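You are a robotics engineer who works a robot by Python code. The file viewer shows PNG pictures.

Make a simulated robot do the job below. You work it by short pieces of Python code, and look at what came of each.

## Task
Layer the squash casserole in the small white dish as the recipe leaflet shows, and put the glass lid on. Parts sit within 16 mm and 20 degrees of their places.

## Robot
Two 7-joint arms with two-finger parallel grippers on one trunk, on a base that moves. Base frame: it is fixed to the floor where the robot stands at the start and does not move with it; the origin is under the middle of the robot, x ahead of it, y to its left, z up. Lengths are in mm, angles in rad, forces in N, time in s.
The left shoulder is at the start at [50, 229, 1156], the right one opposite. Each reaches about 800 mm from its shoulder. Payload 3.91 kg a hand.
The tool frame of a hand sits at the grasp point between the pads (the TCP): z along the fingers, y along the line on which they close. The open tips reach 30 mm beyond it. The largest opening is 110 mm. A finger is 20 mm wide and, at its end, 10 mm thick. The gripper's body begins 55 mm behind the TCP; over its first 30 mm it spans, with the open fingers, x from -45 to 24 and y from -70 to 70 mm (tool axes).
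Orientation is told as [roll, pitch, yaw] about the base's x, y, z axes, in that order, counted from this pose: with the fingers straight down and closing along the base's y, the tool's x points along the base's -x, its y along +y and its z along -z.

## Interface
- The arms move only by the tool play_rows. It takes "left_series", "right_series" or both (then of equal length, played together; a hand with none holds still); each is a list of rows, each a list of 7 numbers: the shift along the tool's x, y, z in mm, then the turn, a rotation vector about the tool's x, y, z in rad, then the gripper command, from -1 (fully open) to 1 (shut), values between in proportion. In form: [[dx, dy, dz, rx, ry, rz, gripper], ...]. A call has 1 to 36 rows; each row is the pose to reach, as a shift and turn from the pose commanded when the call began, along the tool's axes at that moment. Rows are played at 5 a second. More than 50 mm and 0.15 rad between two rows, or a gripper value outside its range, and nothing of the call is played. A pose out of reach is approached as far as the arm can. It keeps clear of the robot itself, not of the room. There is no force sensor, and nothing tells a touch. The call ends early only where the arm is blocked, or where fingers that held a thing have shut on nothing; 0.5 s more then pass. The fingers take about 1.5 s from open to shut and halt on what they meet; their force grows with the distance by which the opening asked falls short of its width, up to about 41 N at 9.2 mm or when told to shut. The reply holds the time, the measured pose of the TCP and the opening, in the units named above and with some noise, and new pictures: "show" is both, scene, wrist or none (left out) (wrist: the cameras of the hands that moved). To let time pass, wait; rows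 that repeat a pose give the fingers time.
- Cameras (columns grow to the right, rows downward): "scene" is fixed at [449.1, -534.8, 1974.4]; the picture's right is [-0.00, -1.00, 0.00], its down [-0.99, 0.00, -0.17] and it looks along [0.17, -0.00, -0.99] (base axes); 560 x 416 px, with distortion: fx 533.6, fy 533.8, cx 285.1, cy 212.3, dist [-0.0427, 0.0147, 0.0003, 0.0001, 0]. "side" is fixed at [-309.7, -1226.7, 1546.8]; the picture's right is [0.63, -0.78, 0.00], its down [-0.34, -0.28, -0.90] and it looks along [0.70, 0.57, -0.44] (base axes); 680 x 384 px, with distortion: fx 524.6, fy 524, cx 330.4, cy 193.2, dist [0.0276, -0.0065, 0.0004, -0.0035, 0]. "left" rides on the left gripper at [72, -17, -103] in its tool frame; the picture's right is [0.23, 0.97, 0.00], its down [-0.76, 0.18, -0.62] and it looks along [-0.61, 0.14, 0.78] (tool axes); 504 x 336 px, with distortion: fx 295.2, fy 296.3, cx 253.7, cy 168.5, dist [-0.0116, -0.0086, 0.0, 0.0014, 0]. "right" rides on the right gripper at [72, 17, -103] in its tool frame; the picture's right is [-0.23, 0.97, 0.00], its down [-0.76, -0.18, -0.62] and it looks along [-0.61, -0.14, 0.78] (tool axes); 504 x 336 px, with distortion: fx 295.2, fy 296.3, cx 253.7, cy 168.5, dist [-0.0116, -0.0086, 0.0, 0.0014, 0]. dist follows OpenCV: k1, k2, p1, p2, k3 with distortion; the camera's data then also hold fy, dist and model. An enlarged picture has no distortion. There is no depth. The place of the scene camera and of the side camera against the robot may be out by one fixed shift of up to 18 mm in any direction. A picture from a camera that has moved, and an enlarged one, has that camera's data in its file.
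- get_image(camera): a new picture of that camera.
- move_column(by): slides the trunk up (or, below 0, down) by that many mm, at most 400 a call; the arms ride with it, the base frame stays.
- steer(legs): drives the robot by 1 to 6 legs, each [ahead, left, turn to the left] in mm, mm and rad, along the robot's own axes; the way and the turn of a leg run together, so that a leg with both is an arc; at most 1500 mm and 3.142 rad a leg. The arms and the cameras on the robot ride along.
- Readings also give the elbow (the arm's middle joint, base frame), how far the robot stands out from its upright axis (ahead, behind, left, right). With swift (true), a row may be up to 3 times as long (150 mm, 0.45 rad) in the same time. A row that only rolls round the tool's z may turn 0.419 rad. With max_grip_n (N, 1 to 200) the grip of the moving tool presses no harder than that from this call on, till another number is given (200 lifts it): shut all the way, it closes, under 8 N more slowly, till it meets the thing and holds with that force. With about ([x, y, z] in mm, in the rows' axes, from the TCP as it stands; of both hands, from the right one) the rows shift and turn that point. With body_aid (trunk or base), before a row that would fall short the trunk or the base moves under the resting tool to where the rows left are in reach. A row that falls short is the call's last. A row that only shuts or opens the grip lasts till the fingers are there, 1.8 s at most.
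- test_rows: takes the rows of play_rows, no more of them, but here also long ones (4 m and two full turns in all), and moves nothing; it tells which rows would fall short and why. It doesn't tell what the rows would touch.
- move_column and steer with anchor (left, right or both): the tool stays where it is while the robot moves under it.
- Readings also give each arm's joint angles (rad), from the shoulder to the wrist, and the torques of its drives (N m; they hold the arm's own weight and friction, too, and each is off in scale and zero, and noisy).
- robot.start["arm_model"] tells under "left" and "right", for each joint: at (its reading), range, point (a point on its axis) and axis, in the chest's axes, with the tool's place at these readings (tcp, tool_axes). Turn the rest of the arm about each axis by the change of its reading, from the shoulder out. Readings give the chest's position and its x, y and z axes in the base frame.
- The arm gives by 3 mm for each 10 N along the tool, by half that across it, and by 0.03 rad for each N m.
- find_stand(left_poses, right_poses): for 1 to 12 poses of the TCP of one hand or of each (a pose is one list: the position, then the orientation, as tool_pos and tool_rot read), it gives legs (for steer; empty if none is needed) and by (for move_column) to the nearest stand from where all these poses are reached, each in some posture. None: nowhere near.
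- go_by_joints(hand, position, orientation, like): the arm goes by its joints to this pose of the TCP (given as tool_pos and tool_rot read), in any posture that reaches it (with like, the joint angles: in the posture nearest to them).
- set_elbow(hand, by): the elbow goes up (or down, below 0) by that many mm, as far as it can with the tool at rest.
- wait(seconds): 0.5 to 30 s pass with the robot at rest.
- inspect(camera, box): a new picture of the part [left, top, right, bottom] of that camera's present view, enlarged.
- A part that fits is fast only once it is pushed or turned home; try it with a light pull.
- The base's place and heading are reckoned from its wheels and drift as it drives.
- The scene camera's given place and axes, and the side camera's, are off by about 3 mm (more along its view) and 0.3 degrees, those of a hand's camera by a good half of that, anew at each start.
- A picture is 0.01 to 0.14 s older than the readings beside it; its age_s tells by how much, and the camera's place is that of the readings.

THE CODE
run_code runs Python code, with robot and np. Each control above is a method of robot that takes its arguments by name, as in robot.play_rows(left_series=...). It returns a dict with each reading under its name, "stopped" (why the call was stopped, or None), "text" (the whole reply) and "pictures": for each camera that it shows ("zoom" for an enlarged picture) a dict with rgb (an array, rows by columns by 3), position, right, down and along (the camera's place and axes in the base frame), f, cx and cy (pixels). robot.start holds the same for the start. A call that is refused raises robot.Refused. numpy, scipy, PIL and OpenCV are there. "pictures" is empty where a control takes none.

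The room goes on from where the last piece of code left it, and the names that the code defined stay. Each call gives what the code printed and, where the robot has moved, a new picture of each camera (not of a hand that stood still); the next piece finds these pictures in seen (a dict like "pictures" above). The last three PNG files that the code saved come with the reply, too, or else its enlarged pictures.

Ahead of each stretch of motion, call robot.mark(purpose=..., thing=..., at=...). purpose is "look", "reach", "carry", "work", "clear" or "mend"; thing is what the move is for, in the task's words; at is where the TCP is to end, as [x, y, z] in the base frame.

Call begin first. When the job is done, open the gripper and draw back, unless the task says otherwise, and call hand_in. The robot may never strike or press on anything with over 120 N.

Request:
begin()

```text
The code runs in /workdir/runs/start0.
t: 0.0
left_tool_pos: [349.4, -48.5, 1187.1]
left_tool_rot: [0.0, -0.003, -0.001]
left_grip_width: 110.1
left_joint angles: [1.923, 0.073, -1.241, 1.553, -1.204, 1.911, -1.539]
left_joint torques: [11.44, 2.11, 4.97, -1.39, -0.01, -0.09, -0.02]
left_elbow: [340.6, 233.5, 1269.6]
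right_tool_pos: [329.0, -352.0, 1163.8]
right_tool_rot: [-0.003, -0.001, 0.001]
right_grip_width: 109.8
right_joint angles: [-0.075, 2.007, 0.503, 2.007, -0.995, 1.73, -2.529]
right_joint torques: [8.53, 11.51, 3.5, -2.65, 0.0, 0.01, -0.04]
right_elbow: [80.1, -505.9, 1294.8]
trunk travel left (down, up): [-376.0, 127.0]
robot x, y, heading: [-5.4, 1.7, 0.001]
stands out: [408.0, 295.0, 295.0, 579.0]
chest position: [0.5, -1.5, 1156.3]
chest axes: [[1.0, 0.0, 0.0], [0.0, 1.0, 0.0], [0.0, 0.0, 1.0]]
at 0 s; pictures: scene, right, left, side
```

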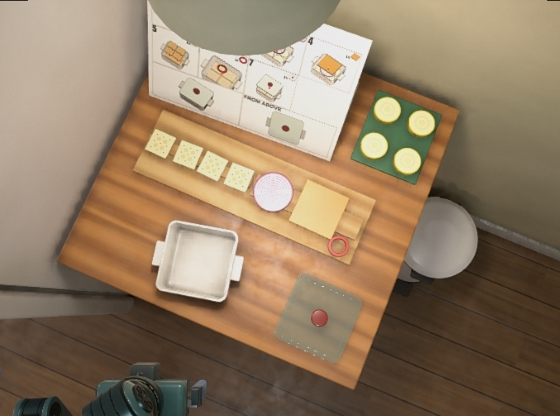

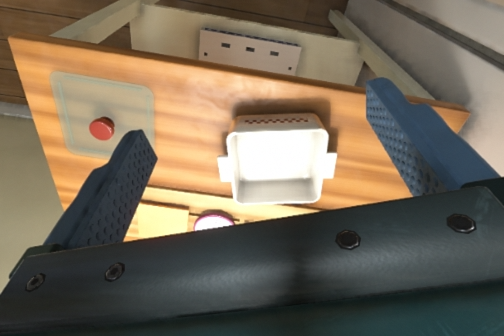

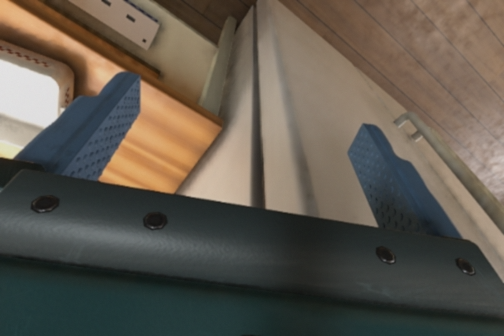

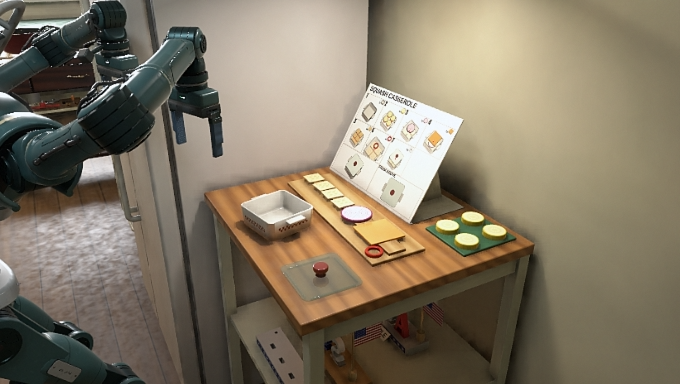

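```python
from PIL import Image
import cv2
def save(p,name):
    Image.fromarray(np.asarray(p['rgb']).astype(np.uint8)).save(name)
r=robot.inspect(camera='side',box=[325,75,470,225]); z=r['pictures']['zoom']; save(z,'a.png'); print(z['rgb'].shape, {k:v for k,v in z.items() if k!='rgb'})
r=robot.inspect(camera='scene',box=[140,0,380,165]); z=r['pictures']['zoom']; save(z,'b.png'); print(z['rgb'].shape)
print(r['text'])
print(robot.start['arm_model'])
```

```text
(385, 680, 3) {'position': array([ -309.7, -1226.7,  1546.8]), 'right': array([ 0.63  , -0.7766,  0.    ]), 'down': array([-0.339 , -0.275 , -0.8997]), 'along': array([ 0.6987,  0.5668, -0.4366]), 'f': 1345.3, 'cx': 167.6, 'cy': 303.1, 'age_s': 0.033}
(414, 560, 3)
2.31 times; it has an f, cx and cy of its own
{'left': {'at': [1.9237, 0.07278, -1.24128, 1.55299, -1.2041, 1.91096, -1.53868], 'range': [[-1.15192, 2.96706], [-0.40143, 2.56563], [-2.56563, 2.56563], [0.03491, 2.51327], [-2.86234, 2.86234], [-2.00713, 2.00713], [-3.00197, 3.00197]], 'point': [[50.0, 164.6, 0.0], [50.0, 229.0, 0.0], [137.0, 235.8, 32.1], [339.2, 232.7, 113.4], [355.0, 144.0, 152.2], [348.7, -48.2, 220.2], [348.8, -48.2, 165.2]], 'axis': [[0.0, -1.0, 0.0], [-0.3455, 0.0, 0.9384], [-0.9359, -0.0728, -0.3446], [0.3491, -0.3227, -0.8798], [0.0306, 0.9423, -0.3335], [0.9995, -0.0321, 0.0009], [-0.0009, -0.0002, 1.0]], 'slides': [False, False, False, False, False, False, False], 'tcp': [348.9, -48.2, 30.2], 'tool_axes': [[-1.0, 0.0, -0.0009], [0.0, 1.0, 0.0002], [0.0009, 0.0002, -1.0]]}, 'right': {'at': [-0.07487, 2.0073, 0.50353, 2.00643, -0.99449, 1.73014, -2.52933], 'range': [[-1.15192, 2.96706], [-0.40143, 2.56563], [-2.56563, 2.56563], [0.03491, 2.51327], [-2.86234, 2.86234], [-2.00713, 2.00713], [-3.00197, 3.00197]], 'point': [[50.0, -164.6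, 0.0], [50.0, -229.0, 0.0], [52.9, -313.3, 39.2], [77.9, -505.8, 138.1], [163.7, -466.1, 164.0], [328.6, -350.3, 196.3], [328.6, -350.4, 141.3]], 'axis': [[0.0, -1.0, 0.0], [-0.9972, 0.0, 0.0748], [0.0316, -0.9062, 0.4216], [-0.4217, 0.3703, 0.8276], [0.8082, 0.5674, 0.1579], [-0.5745, 0.8185, -0.0006], [-0.0002, -0.0009, -1.0]], 'slides': [False, False, False, False, False, False, False], 'tcp': [328.6, -350.5, 6.3], 'tool_axes': [[-1.0, 0.0002, 0.0002], [0.0002, 1.0, -0.0009], [-0.0002, -0.0009, -1.0]]}}
at 0 s; pictures: a.png, b.png
```

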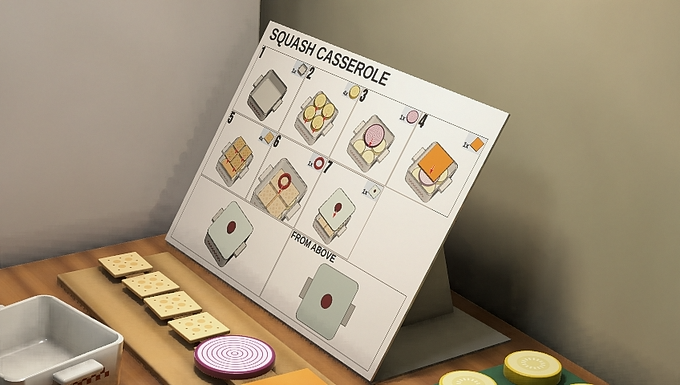

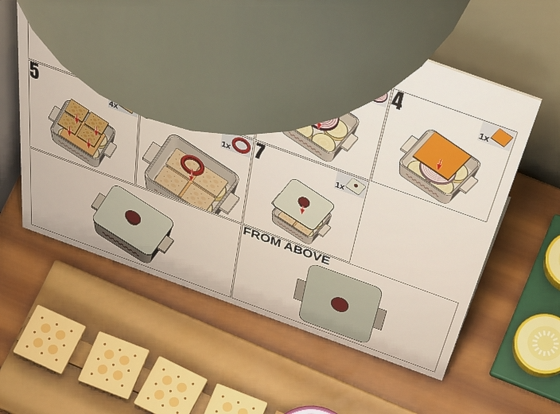

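```python
def zoom(cam,box,name,up=1):
    r=robot.inspect(camera=cam,box=box); z=r['pictures']['zoom']
    im=Image.fromarray(np.asarray(z['rgb']).astype(np.uint8))
    if up!=1: im=im.resize((int(im.width*up),int(im.height*up)),Image.BICUBIC)
    im.save(name); return z
zoom('side',[352,92,412,140],'a.png',2)
zoom('side',[392,108,456,158],'b.png',2)
zoom('side',[344,118,414,173],'c.png',2)
```

```text
at 0 s; pictures: a.png, b.png, c.png
```

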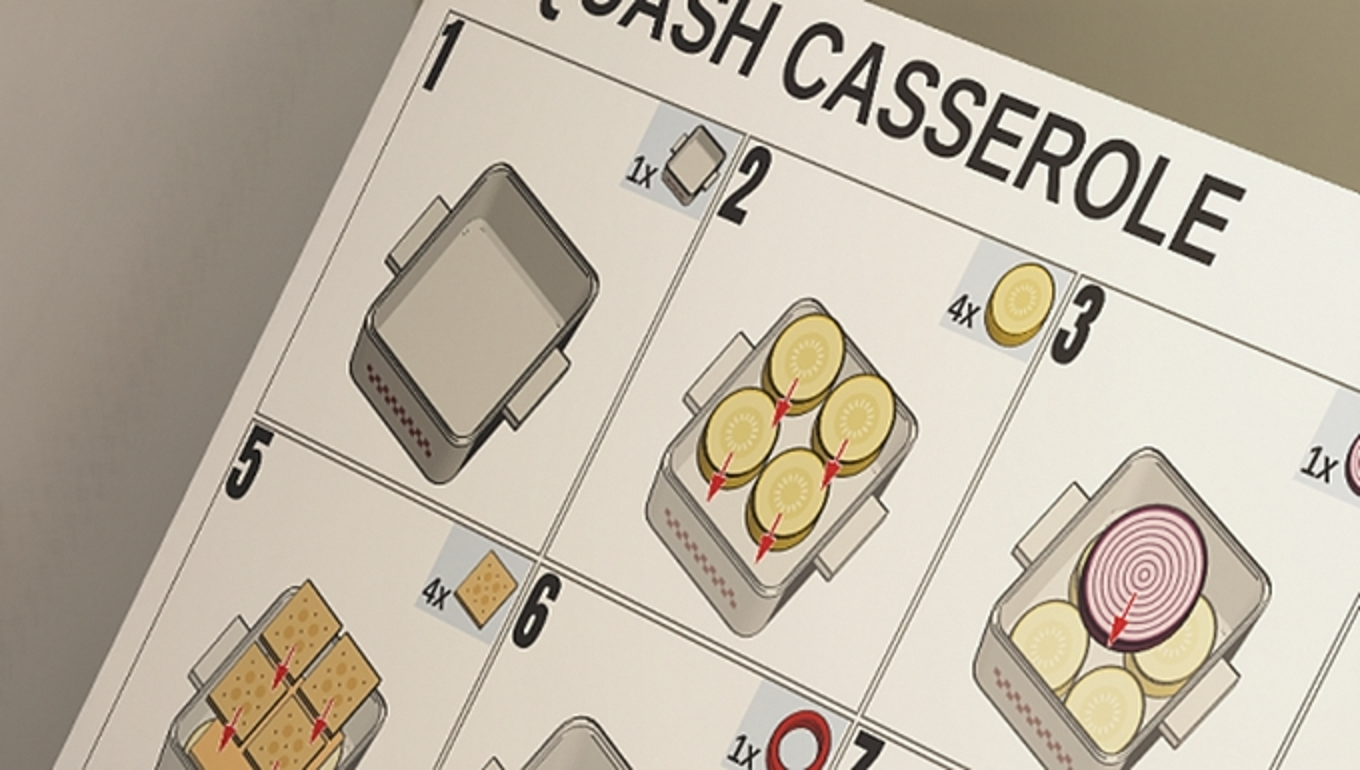

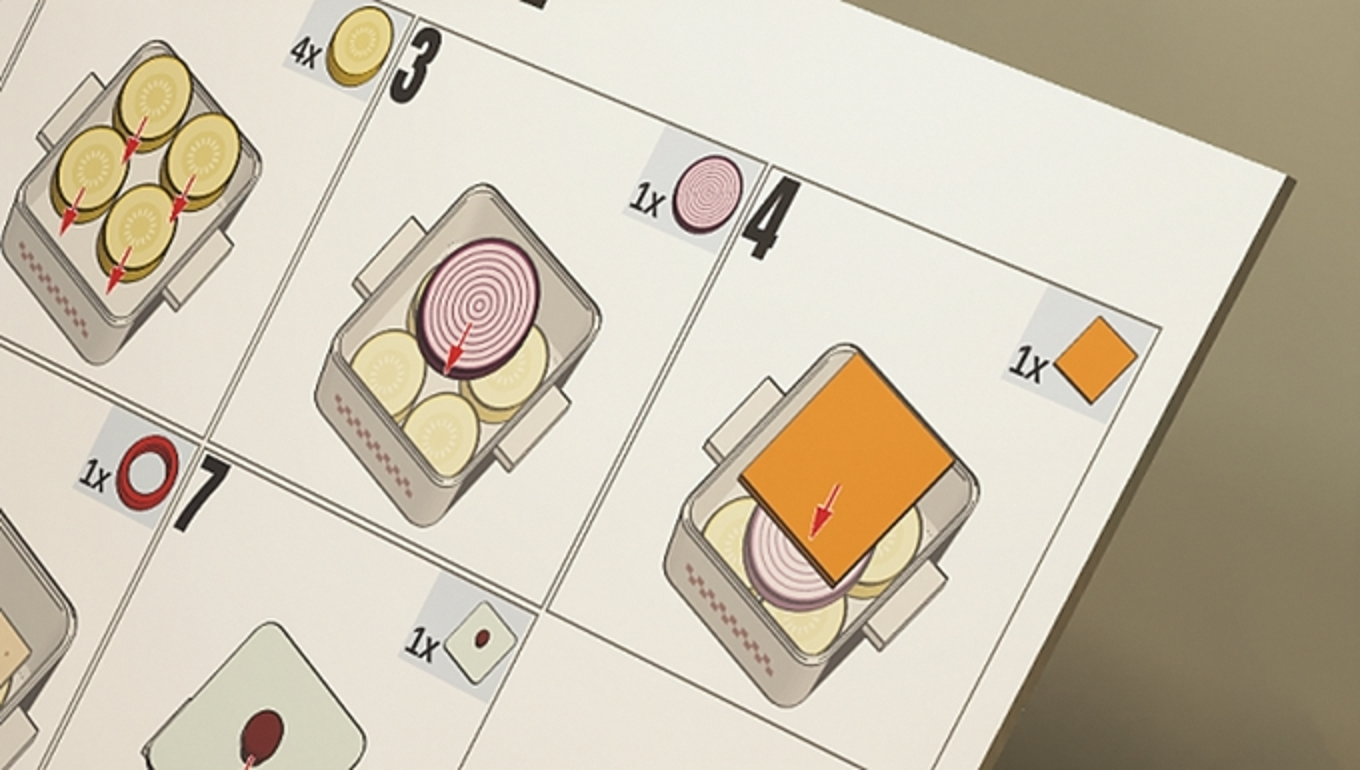

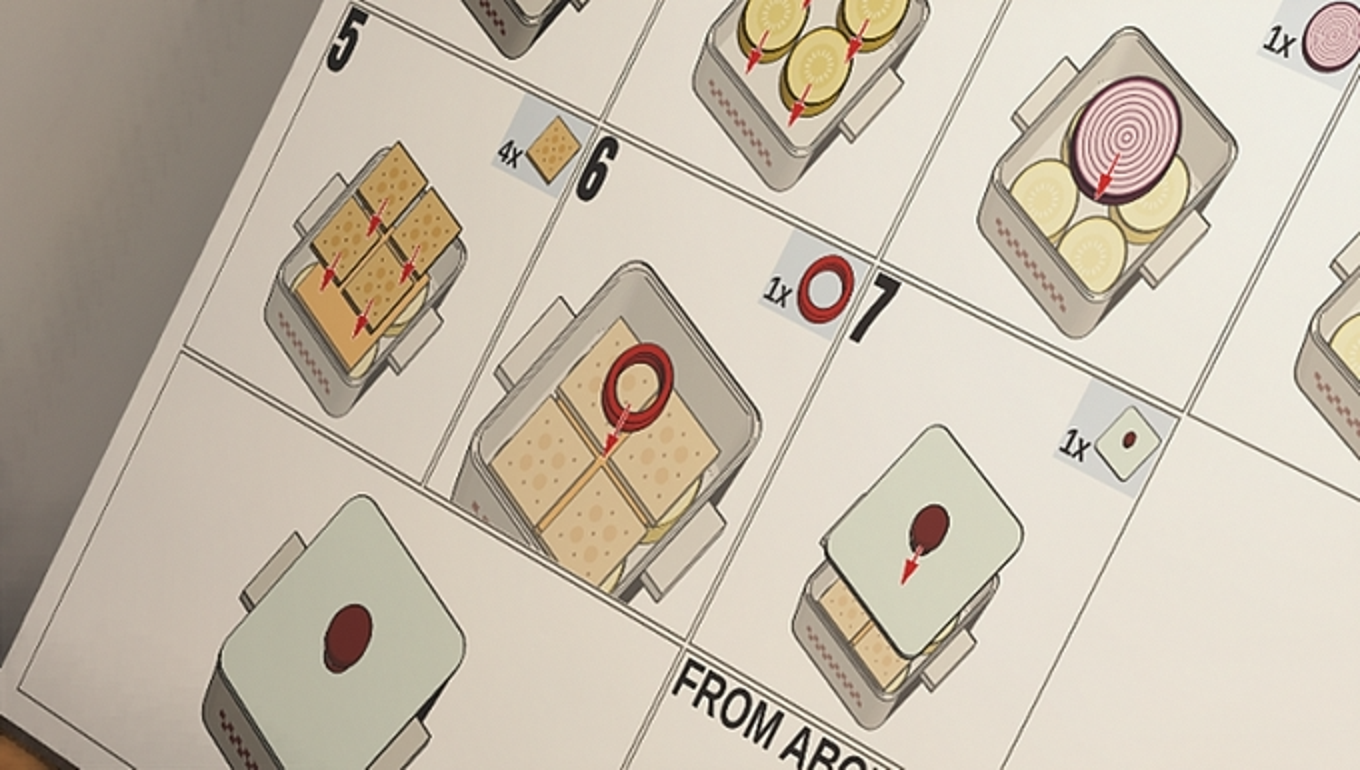

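```python
Z={}
Z['s_dish']=zoom('side',[230,180,325,245],'a.png',2)
Z['s_board']=zoom('side',[330,198,435,272],'b.png',2)
Z['s_crk']=zoom('side',[285,165,365,220],'c.png',2)
```

```text
at 0 s; pictures: a.png, b.png, c.png
```

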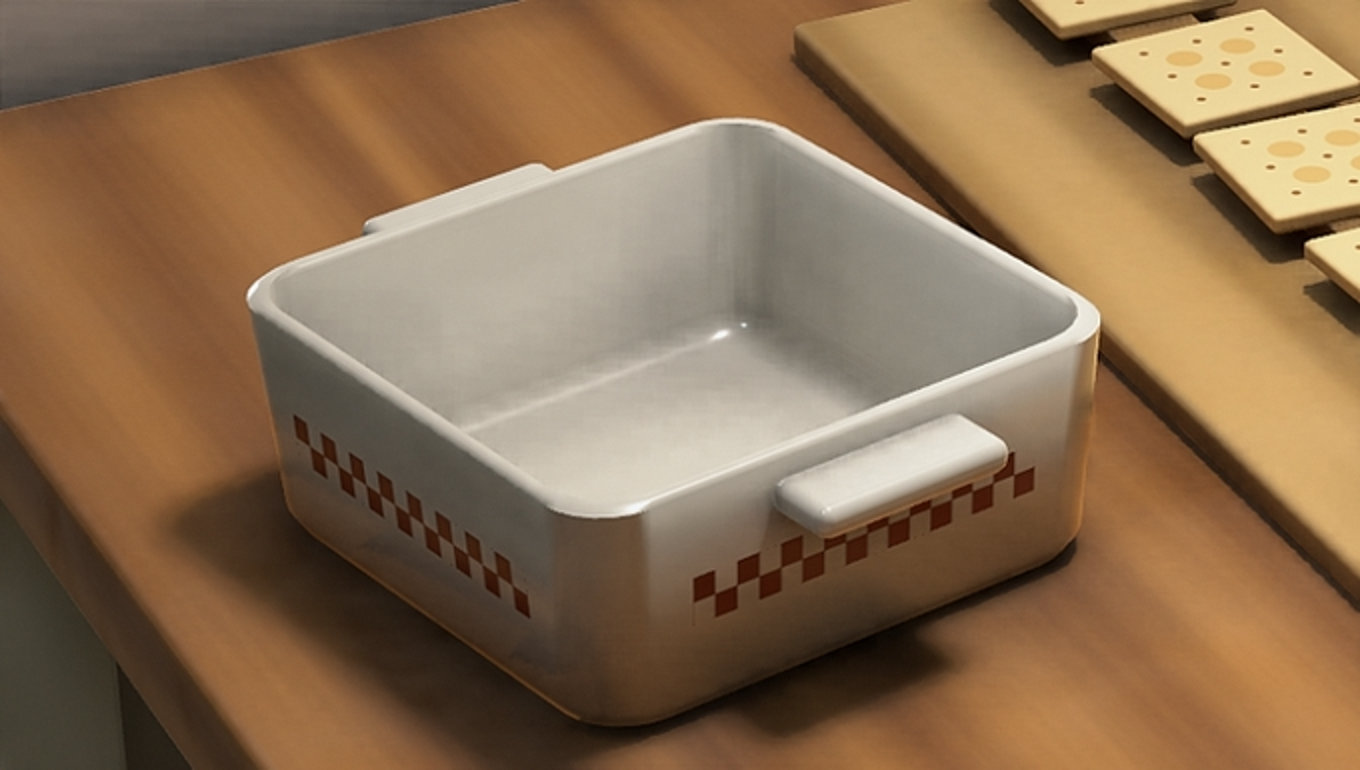

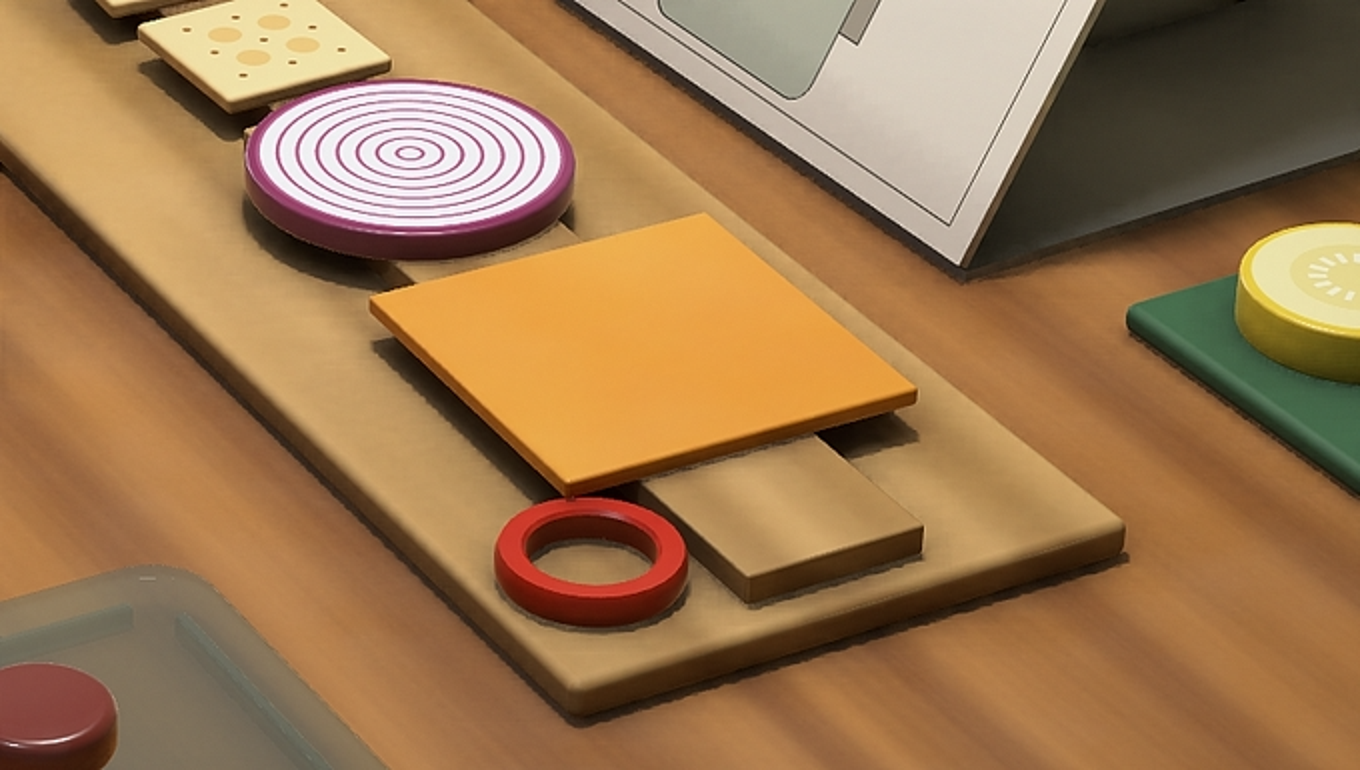

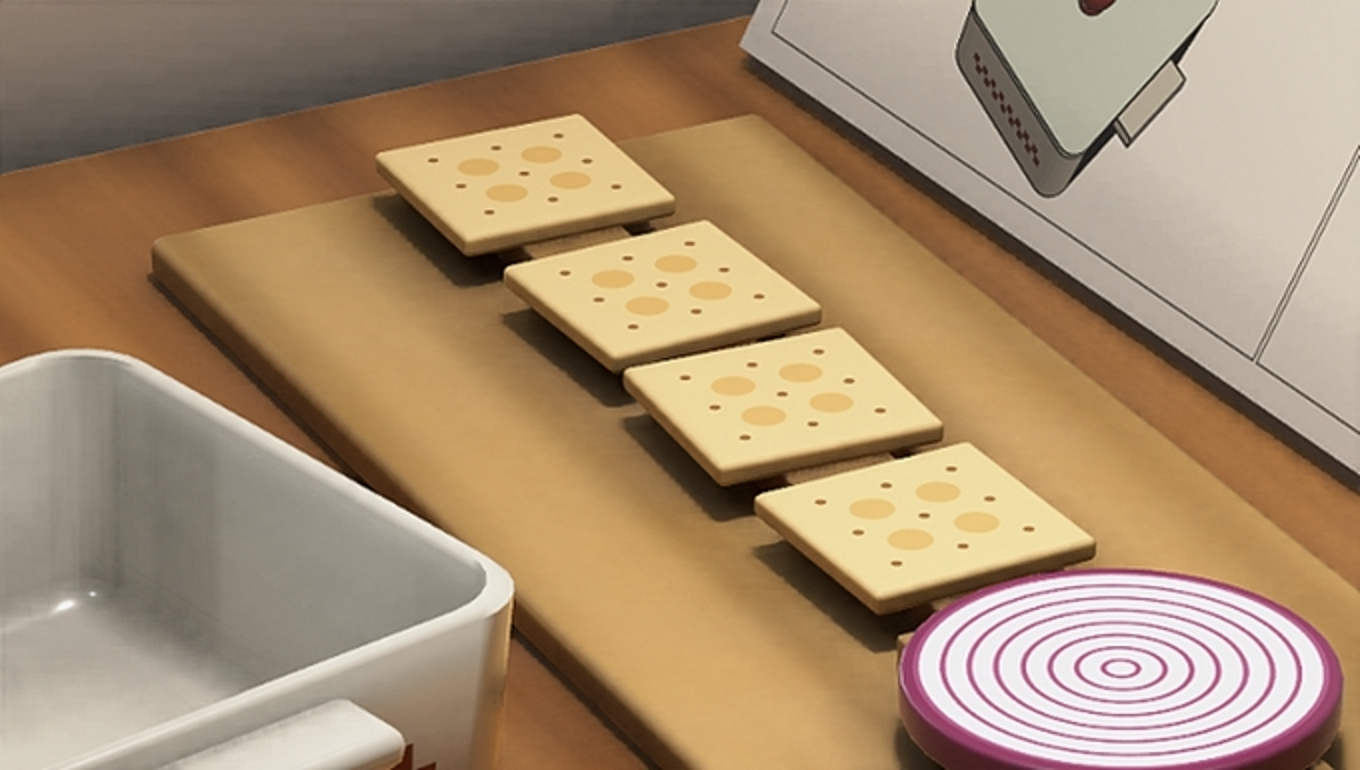

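```python
Z['t_dish']=zoom('scene',[140,210,255,310],'a.png',2)
Z['t_board']=zoom('scene',[245,160,385,270],'b.png',2)
Z['t_crk']=zoom('scene',[130,105,265,205],'c.png',2)
```

```text
at 0 s; pictures: a.png, b.png, c.png
```

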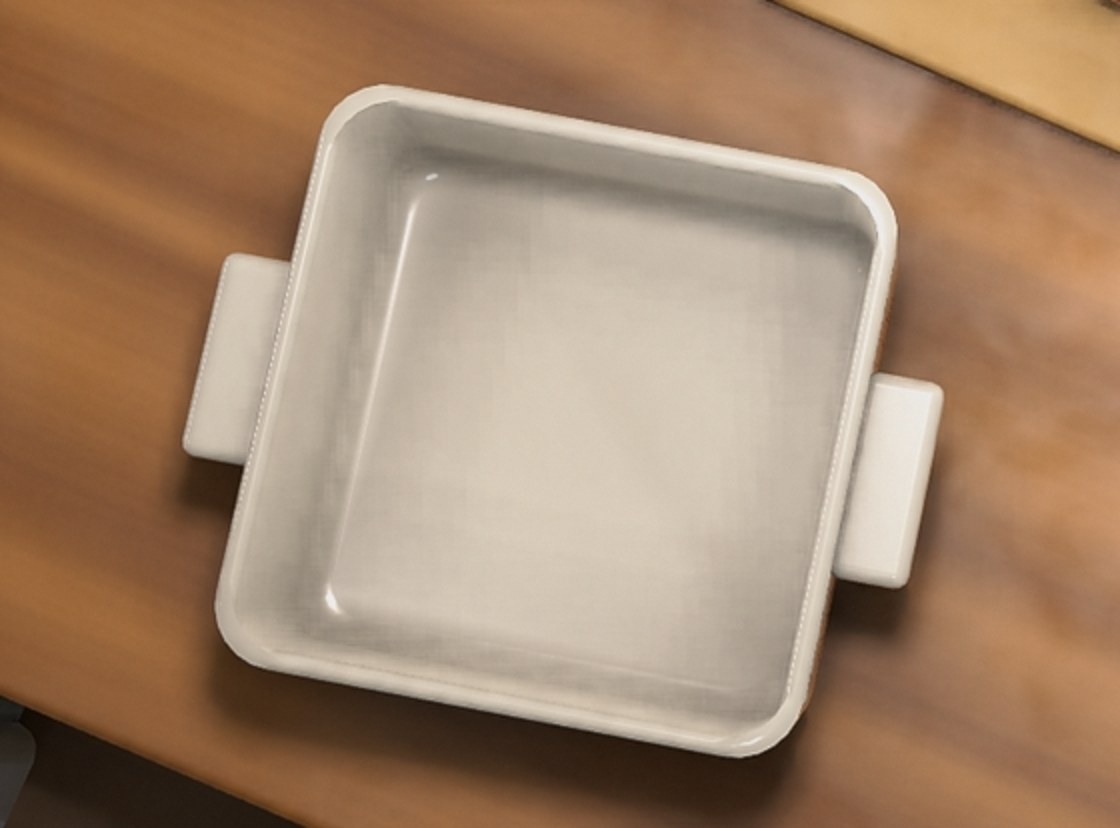

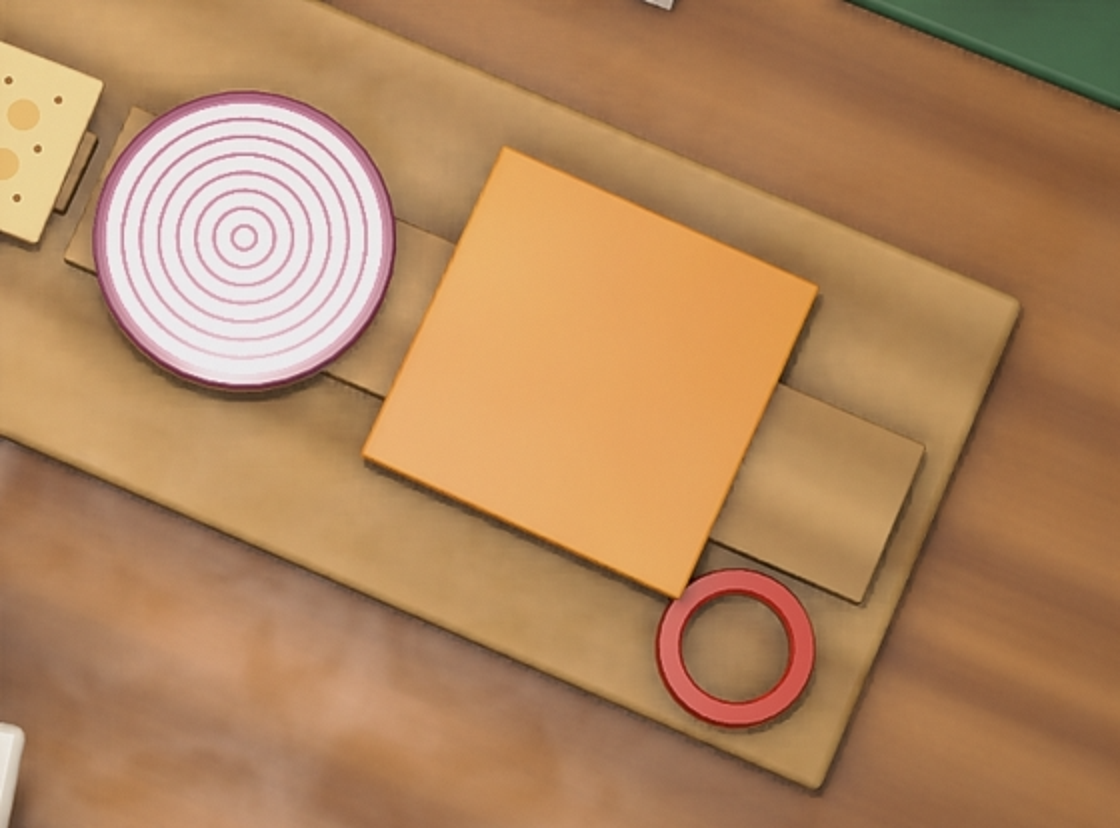

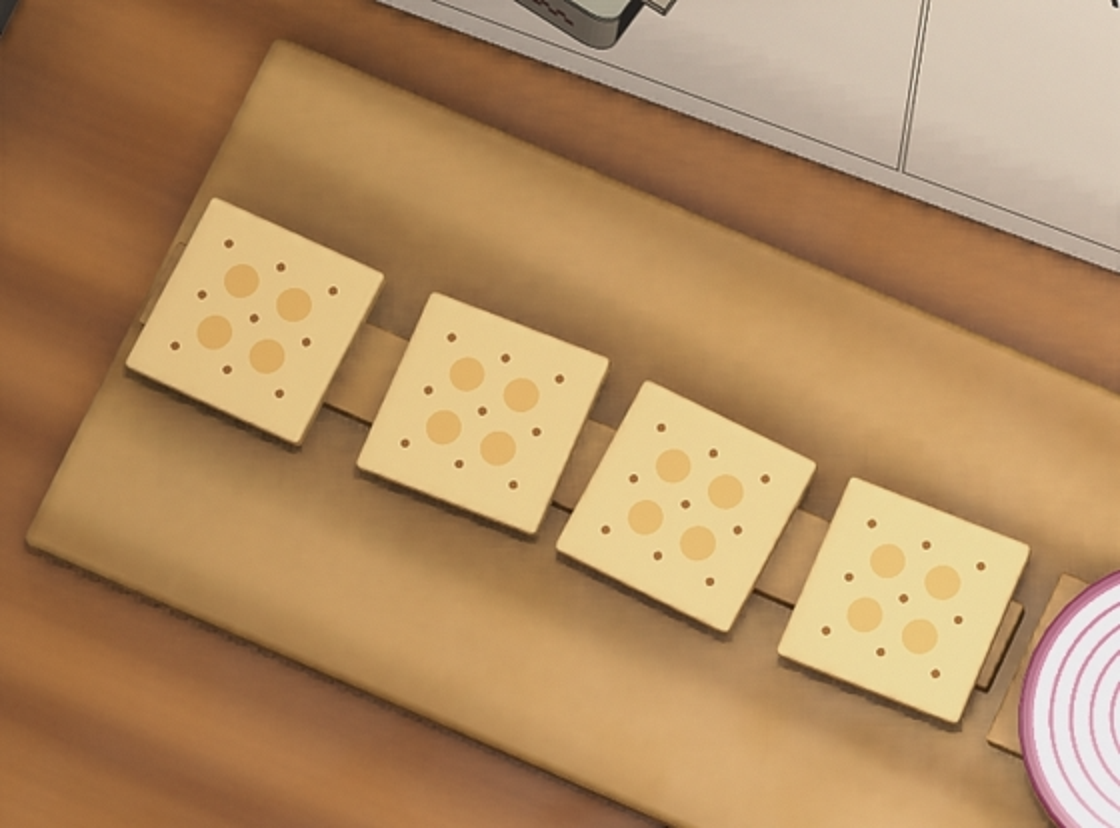

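```python
Z['t_sq']=zoom('scene',[340,85,450,190],'a.png',2)
Z['s_sq']=zoom('side',[420,200,520,260],'b.png',2)
Z['s_lid']=zoom('side',[275,245,365,305],'c.png',2)
```

```text
at 0 s; pictures: a.png, b.png, c.png
```

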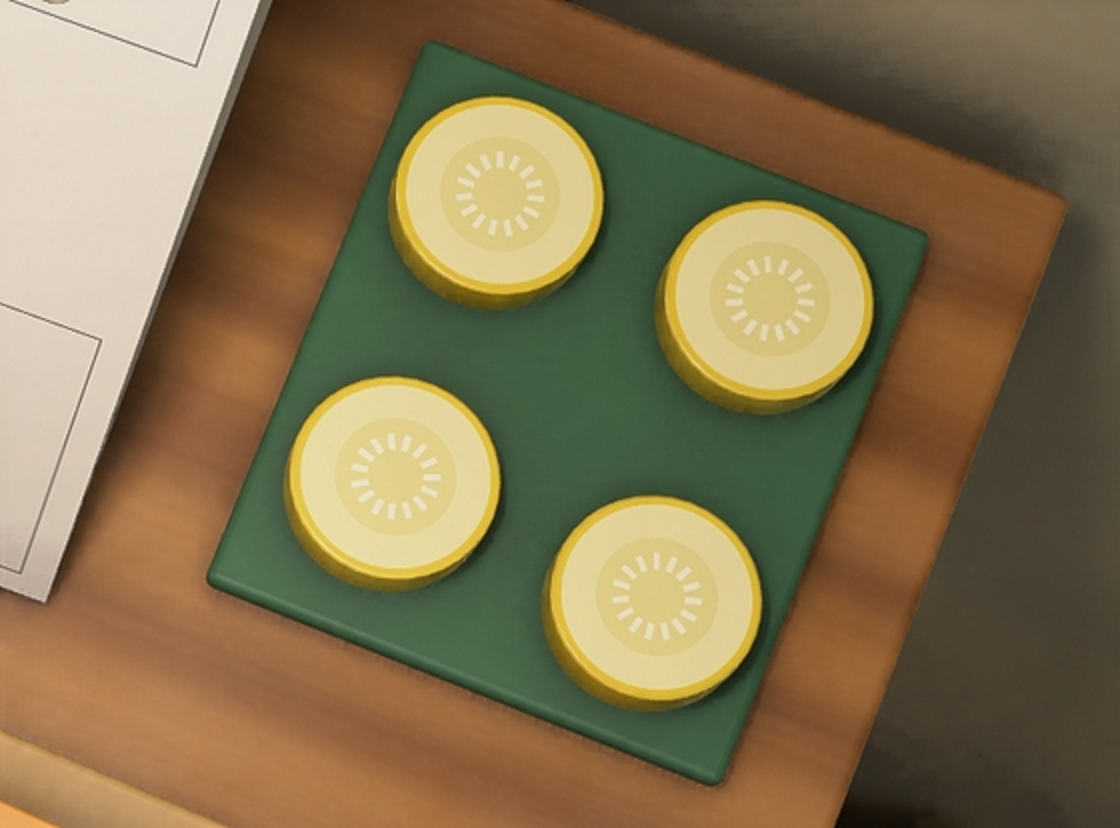

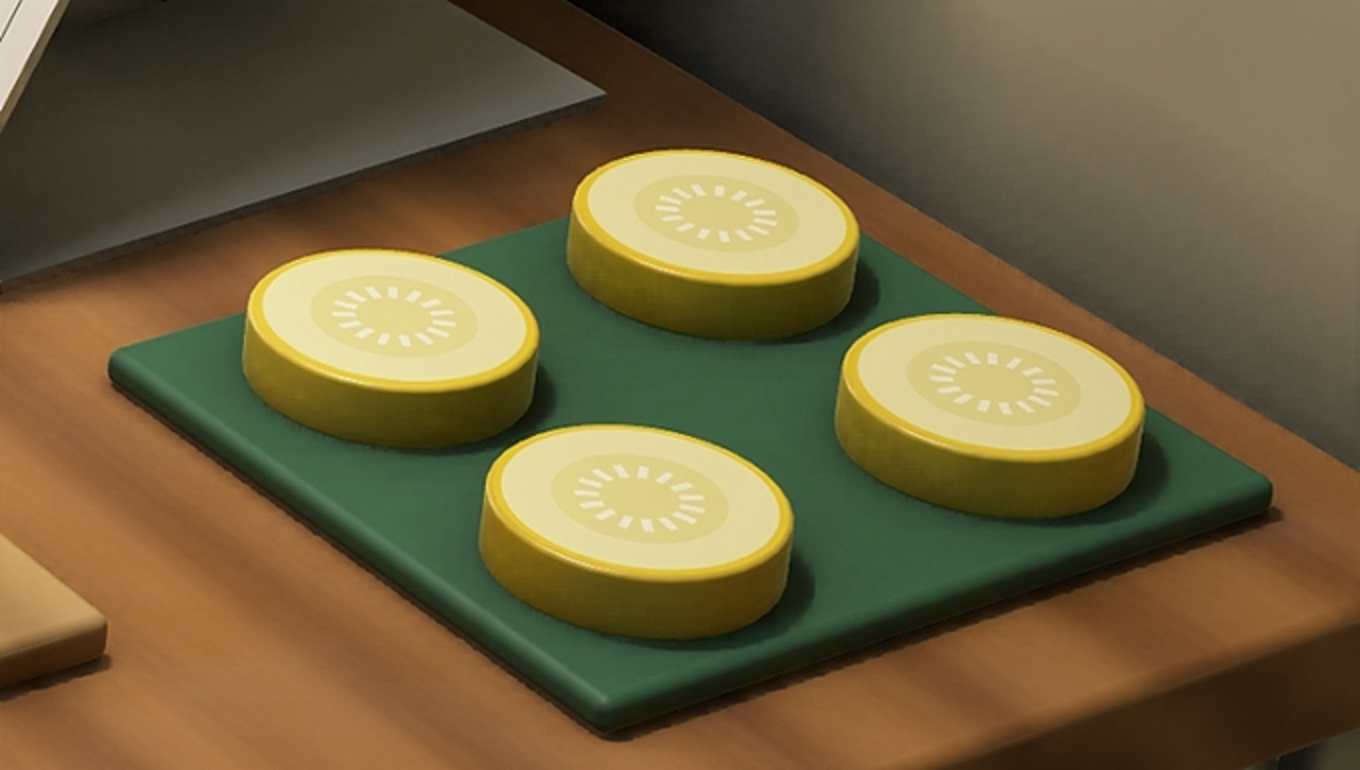

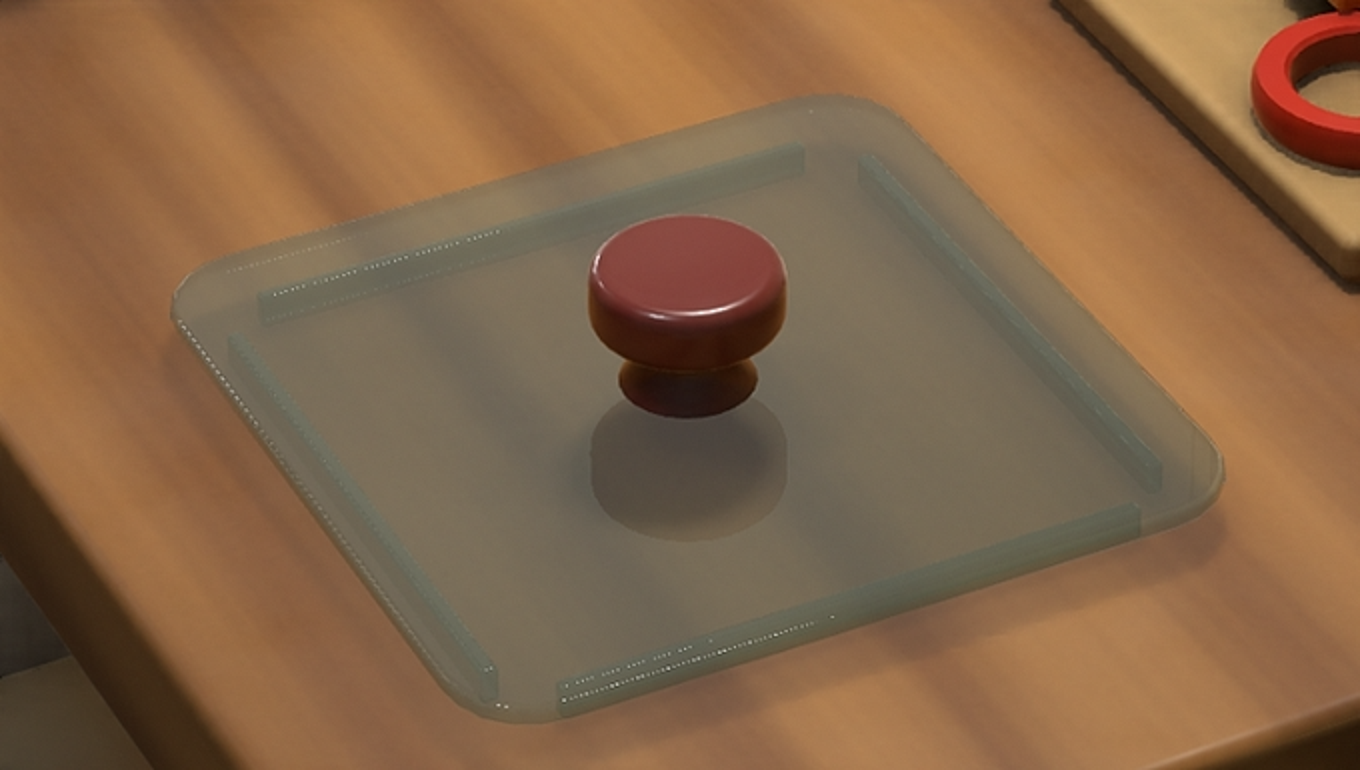

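```python
Z['t_lid']=zoom('scene',[265,265,375,370],'a.png',2)
def ray(z,u,v,up=2):
    # (u,v) in the upsampled picture
    u=(u+0.5)/up-0.5; v=(v+0.5)/up-0.5
    d=np.array(z['along'])+np.array(z['right'])*(u-z['cx'])/z['f']+np.array(z['down'])*(v-z['cy'])/z['f']
    return np.array(z['position'],float), d/np.linalg.norm(d)
def tri(*rays):
    A=np.zeros((3,3));b=np.zeros(3)
    for o,d in rays:
        M=np.eye(3)-np.outer(d,d);A+=M;b+=M@o
    p=np.linalg.solve(A,b)
    res=[np.linalg.norm(np.cross(p-o,d)) for o,d in rays]
    return p,res
def onz(r,z):
    o,d=r; return o+d*(z-o[2])/d[2]
def proj(z,p,up=2):
    q=np.array(p)-np.array(z['position']); a=q@np.array(z['along'])
    u=z['cx']+z['f']*(q@np.array(z['right']))/a; v=z['cy']+z['f']*(q@np.array(z['down']))/a
    return np.array([(u+0.5)*up-0.5,(v+0.5)*up-0.5]).T
np.set_printoptions(precision=1,suppress=True)
P={}
for n,(a,pa,b,pb) in dict(
 c1=('t_crk',(254,318),'s_crk',(524,173)),
 c2=('t_crk',(482,411),'s_crk',(662,284)),
 c3=('t_crk',(685,504),'s_crk',(782,394)),
 c4=('t_crk',(903,598),'s_crk',(924,515)),
 onion=('t_board',(244,237),'s_board',(409,153)),
 ch1=('t_board',(505,147),'s_board',(705,213)),
 ch2=('t_board',(818,287),'s_board',(917,391)),
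 ch3=('t_board',(680,597),'s_board',(567,484)),
 ch4=('t_board',(363,455),'s_board',(370,298)),
 ring=('t_board',(736,646),'s_board',(592,549)),
 boardcorner=('t_board',(820,785),'s_board',(577,688)),
 boardcorner2=('t_board',(1019,302),'s_board',(1124,523)),
 rail=('t_board',(924,447),'s_board',(922,526)),
 rail2=('t_board',(861,600),'s_board',(750,577)),
 sqA=('t_sq',(500,193),'s_sq',(716,213)),
 sqB=('t_sq',(770,298),'s_sq',(994,383)),
 sqC=('t_sq',(395,476),'s_sq',(393,315)),
 sqD=('t_sq',(657,596),'s_sq',(639,498)),
 mat=('t_sq',(716,778),'s_sq',(606,703)),
 ).items():
    p,res=tri(ray(Z[a],*pa),ray(Z[b],*pb)); P[n]=p; print(n,p,np.round(res,1))
Z['r_dish']=zoom('right',[200,95,350,235],'b.png',2)
Z['r_lid']=zoom('right',[40,60,170,170],'c.png',2)
print({k:v for k,v in Z['r_dish'].items() if k!='rgb'})
```

```text
c1 [ 781.1 -275.1  897.9] [1.9 1.9]
c2 [ 756.7 -333.8  897.6] [2. 2.]
c3 [ 732.4 -385.7  897. ] [2. 2.]
c4 [ 707.9 -441.1  896.7] [2.1 2.1]
onion [ 676.8 -512.   899.5] [2. 2.]
ch1 [ 702.8 -584.1  895.9] [2.1 2.1]
ch2 [ 663.4 -669.8  894.5] [2.2 2.2]
ch3 [ 577.7 -630.1  894.6] [1.9 1.9]
ch4 [ 616.9 -544.4  895.4] [2.1 2.1]
ring [ 565.  -645.8  889.5] [2.2 2.2]
boardcorner [ 527.7 -668.5  881.1] [1.9 1.9]
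boardcorner2 [ 661.6 -727.3  881.5] [2.3 2.3]
rail [ 619.6 -698.5  889.8] [2.3 2.3]
rail2 [ 577.4 -680.   889.7] [2.1 2.1]
sqA [ 855.9 -755.8  895.3] [2.2 2.2]
sqB [ 826.1 -827.9  894.9] [2.2 2.2]
sqC [ 776.4 -724.9  895.3] [2.2 2.2]
sqD [ 743.  -793.8  894.8] [2.1 2.1]
mat [ 696.8 -811.4  879.3] [2.3 2.3]
{'position': array([ 257.4, -333.2, 1264.8]), 'right': array([ 0.2,  1. , -0. ]), 'down': array([ 0.8, -0.2,  0.6]), 'along': array([ 0.6, -0.1, -0.8]), 'f': 700.9, 'cx': 201.5, 'cy': 174.1, 'age_s': 0.053}
at 0 s; pictures: a.png, b.png, c.png
```

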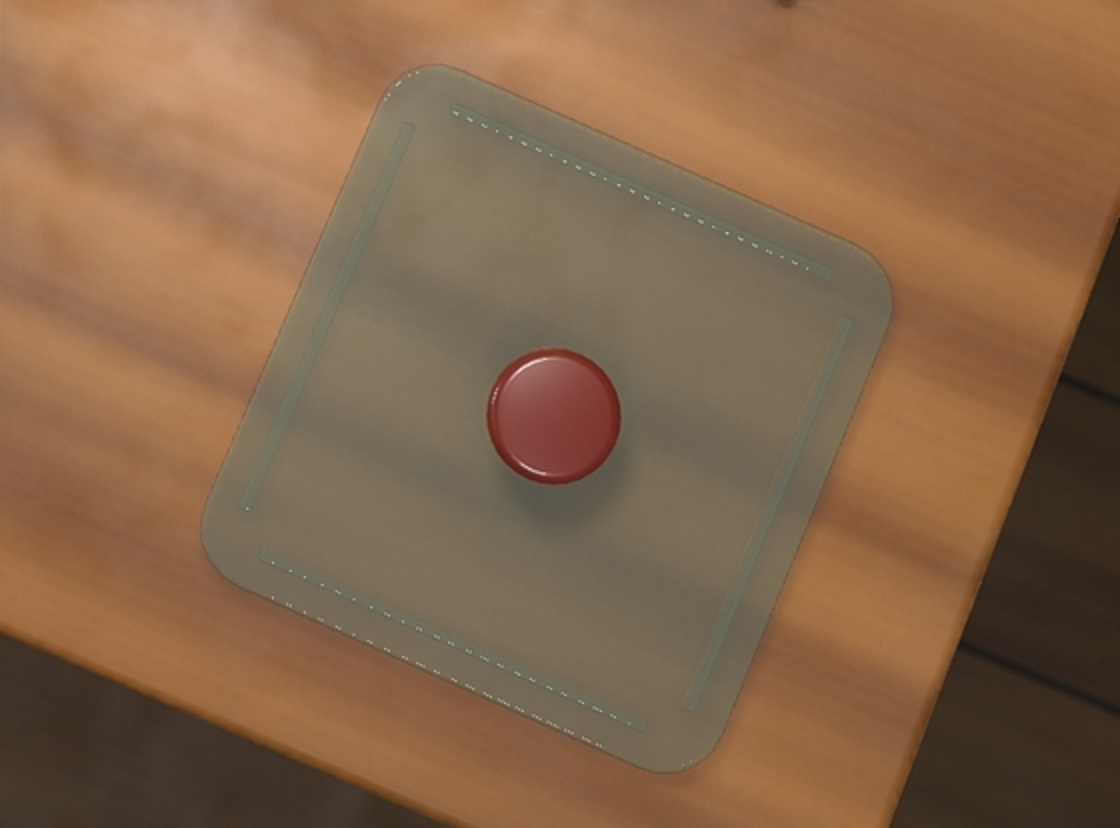

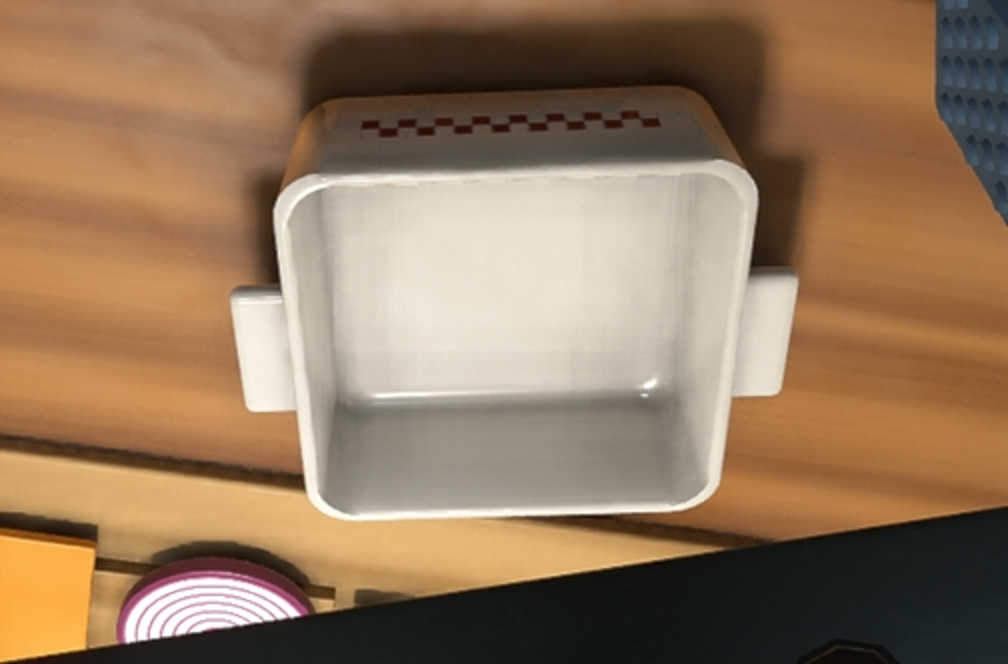

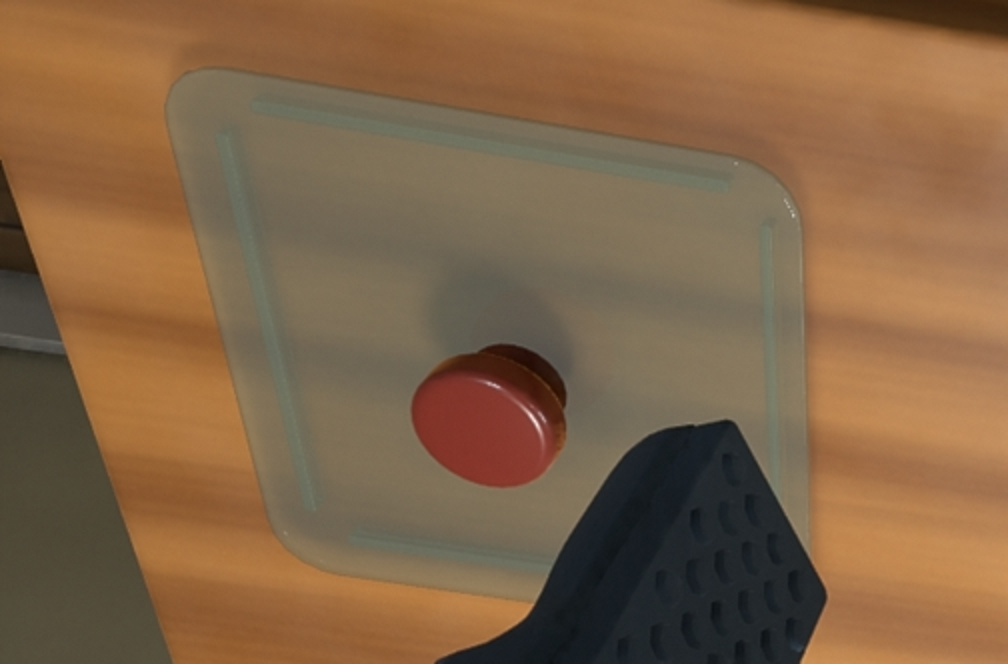

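```python
for n,(t,s,r) in dict(
 hRfar=((941,388),(1003,445),(249,410)),
 hRnear=((904,585),(820,512),(233,292)),
 hLfar=((230,255),(538,164),(778,393)),
 hLnear=((185,451),(367,222),(796,272))).items():
    p,res=tri(ray(Z['t_dish'],*t),ray(Z['s_dish'],*s)); P[n]=p
    o,d=ray(Z['r_dish'],*r); off=(o+d*((p-o)@d))-p
    print(n,p,np.round(res,1),'off',off,d.round(2).tolist())
p,res=tri(ray(Z['t_lid'],555,416),ray(Z['s_lid'],688,265)); P['knob']=p
o,d=ray(Z['r_lid'],483,429); print('knob',p,res,(o+d*((p-o)@d))-p,d.round(2).tolist())
p=P['onion'];o,d=ray(Z['r_dish'],218,640); print('onion',p,(o+d*((p-o)@d))-p,d.round(2).tolist())
for n,(t,s) in dict(tc_near_right=((356,389),(299,326)),tc_far_right=((460,110),(534,245)),tc_near_left=((58,261),(205,193))).items():
    def rawray(cam,u,v):
        z=robot.start['pictures'][cam]
        K=np.array([[z['f'],0,z['cx']],[0,z.get('fy',z['f']),z['cy']],[0,0,1]])
        x,y=cv2.undistortPoints(np.array([[[u,v]]],float),K,np.array(z['dist'],float))[0,0]
        d=np.array(z['along'])+x*np.array(z['right'])+y*np.array(z['down']); return np.array(z['position']),d/np.linalg.norm(d)
    print(n,tri(rawray('scene',*t),rawray('side',*s)))
print({k:(v if k not in('pictures','arm_model') else None) for k,v in robot.start.items()})
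Image.fromarray(robot.start['pictures']['side']['rgb']).resize((1700,960),Image.BICUBIC).save('a.png')
Image.fromarray(robot.start['pictures']['scene']['rgb']).resize((1400,1040),Image.BICUBIC).save('b.png')
```

```text
hRfar [ 539.7 -454.   923.2] [1.6 1.6] off [-1.8  3.3 -2.6] [0.61, -0.26, -0.75]
hRnear [ 492.8 -445.7  924.6] [1.4 1.4] off [-2.2  4.6 -2.9] [0.54, -0.25, -0.8]
hLfar [ 572.1 -283.1  924.3] [1.6 1.6] off [-3.1  0.3 -2.8] [0.67, 0.11, -0.74]
hLnear [ 525.7 -274.8  924.9] [2.4 2.4] off [-4.   0.3 -3. ] [0.6, 0.13, -0.78]
knob [ 421.  -603.9  905.4] [np.float64(2.122951908625541), np.float64(2.122951908625355)] [ 1.   6.  -3.9] [0.34, -0.55, -0.76]
onion [ 676.8 -512.   899.5] [-2.5  3.8 -4.6] [0.71, -0.3, -0.63]
tc_near_right (array([ 277.6, -674.5,  870.6]), [np.float64(1.729440038140915), np.float64(1.7294400381409745)])
tc_far_right (array([ 863. , -918.9,  869.1]), [np.float64(0.6651607899425009), np.float64(0.6651607899425727)])
tc_near_left (array([536.4, -64.8, 873.7]), [np.float64(1.7566899666015487), np.float64(1.7566899666014038)])
{'stopped': None, 'text': 't: 0.0\nleft_tool_pos: [349.4, -48.5, 1187.1]\nleft_tool_rot: [0.0, -0.003, -0.001]\nleft_grip_width: 110.1\nleft_joint angles: [1.923, 0.073, -1.241, 1.553, -1.204, 1.911, -1.539]\nleft_joint torques: [11.44, 2.11, 4.97, -1.39, -0.01, -0.09, -0.02]\nleft_elbow: [340.6, 233.5, 1269.6]\nright_tool_pos: [329.0, -352.0, 1163.8]\nright_tool_rot: [-0.003, -0.001, 0.001]\nright_grip_width: 109.8\nright_joint angles: [-0.075, 2.007, 0.503, 2.007, -0.995, 1.73, -2.529]\nright_joint torques: [8.53, 11.51, 3.5, -2.65, 0.0, 0.01, -0.04]\nright_elbow: [80.1, -505.9, 1294.8]\ntrunk travel left (down, up): [-376.0, 127.0]\nrobot x, y, heading: [-5.4, 1.7, 0.001]\nstands out: [408.0, 295.0, 295.0, 579.0]\nchest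 position: [0.5, -1.5, 1156.3]\nchest axes: [[1.0, 0.0, 0.0], [0.0, 1.0, 0.0], [0.0, 0.0, 1.0]]', 't': 0.0, 'left_tool_pos': [349.4, -48.5, 1187.1], 'left_tool_rot': [0.0, -0.003, -0.001], 'left_grip_width': 110.1, 'left_joint angles': [1.923, 0.073, -1.241, 1.553, -1.204, 1.911, -1.539], 'left_joint torques': [11.44, 2.11, 4.97, -1.39, -0.01, -0.09, -0.02], 'left_elbow': [340.6, 233.5, 1269.6], 'right_tool_pos': [329.0, -352.0, 1163.8], 'right_tool_rot': [-0.003, -0.001, 0.001], 'right_grip_width': 109.8, 'right_joint angles': [-0.075, 2.007, 0.503, 2.007, -0.995, 1.73, -2.529], 'right_joint torques': [8.53, 11.51, 3.5, -2.65, 0.0, 0.01, -0.04], 'right_elbow': [80.1, -505.9, 1294.8], 'trunk travel left (down, up)': [-376.0, 127.0], 'robot x, y, heading': [-5.4, 1.7, 0.001], 'stands out': [408.0, 295.0, 295.0, 579.0], 'chest position': [0.5, -1.5, 1156.3], 'chest axes': [[1.0, 0.0, 0.0], [0.0, 1.0, 0.0], [0.0, 0.0, 1.0]], 'pictures': None, 'arm_model': None}
at 0 s; pictures: a.png, b.png
```

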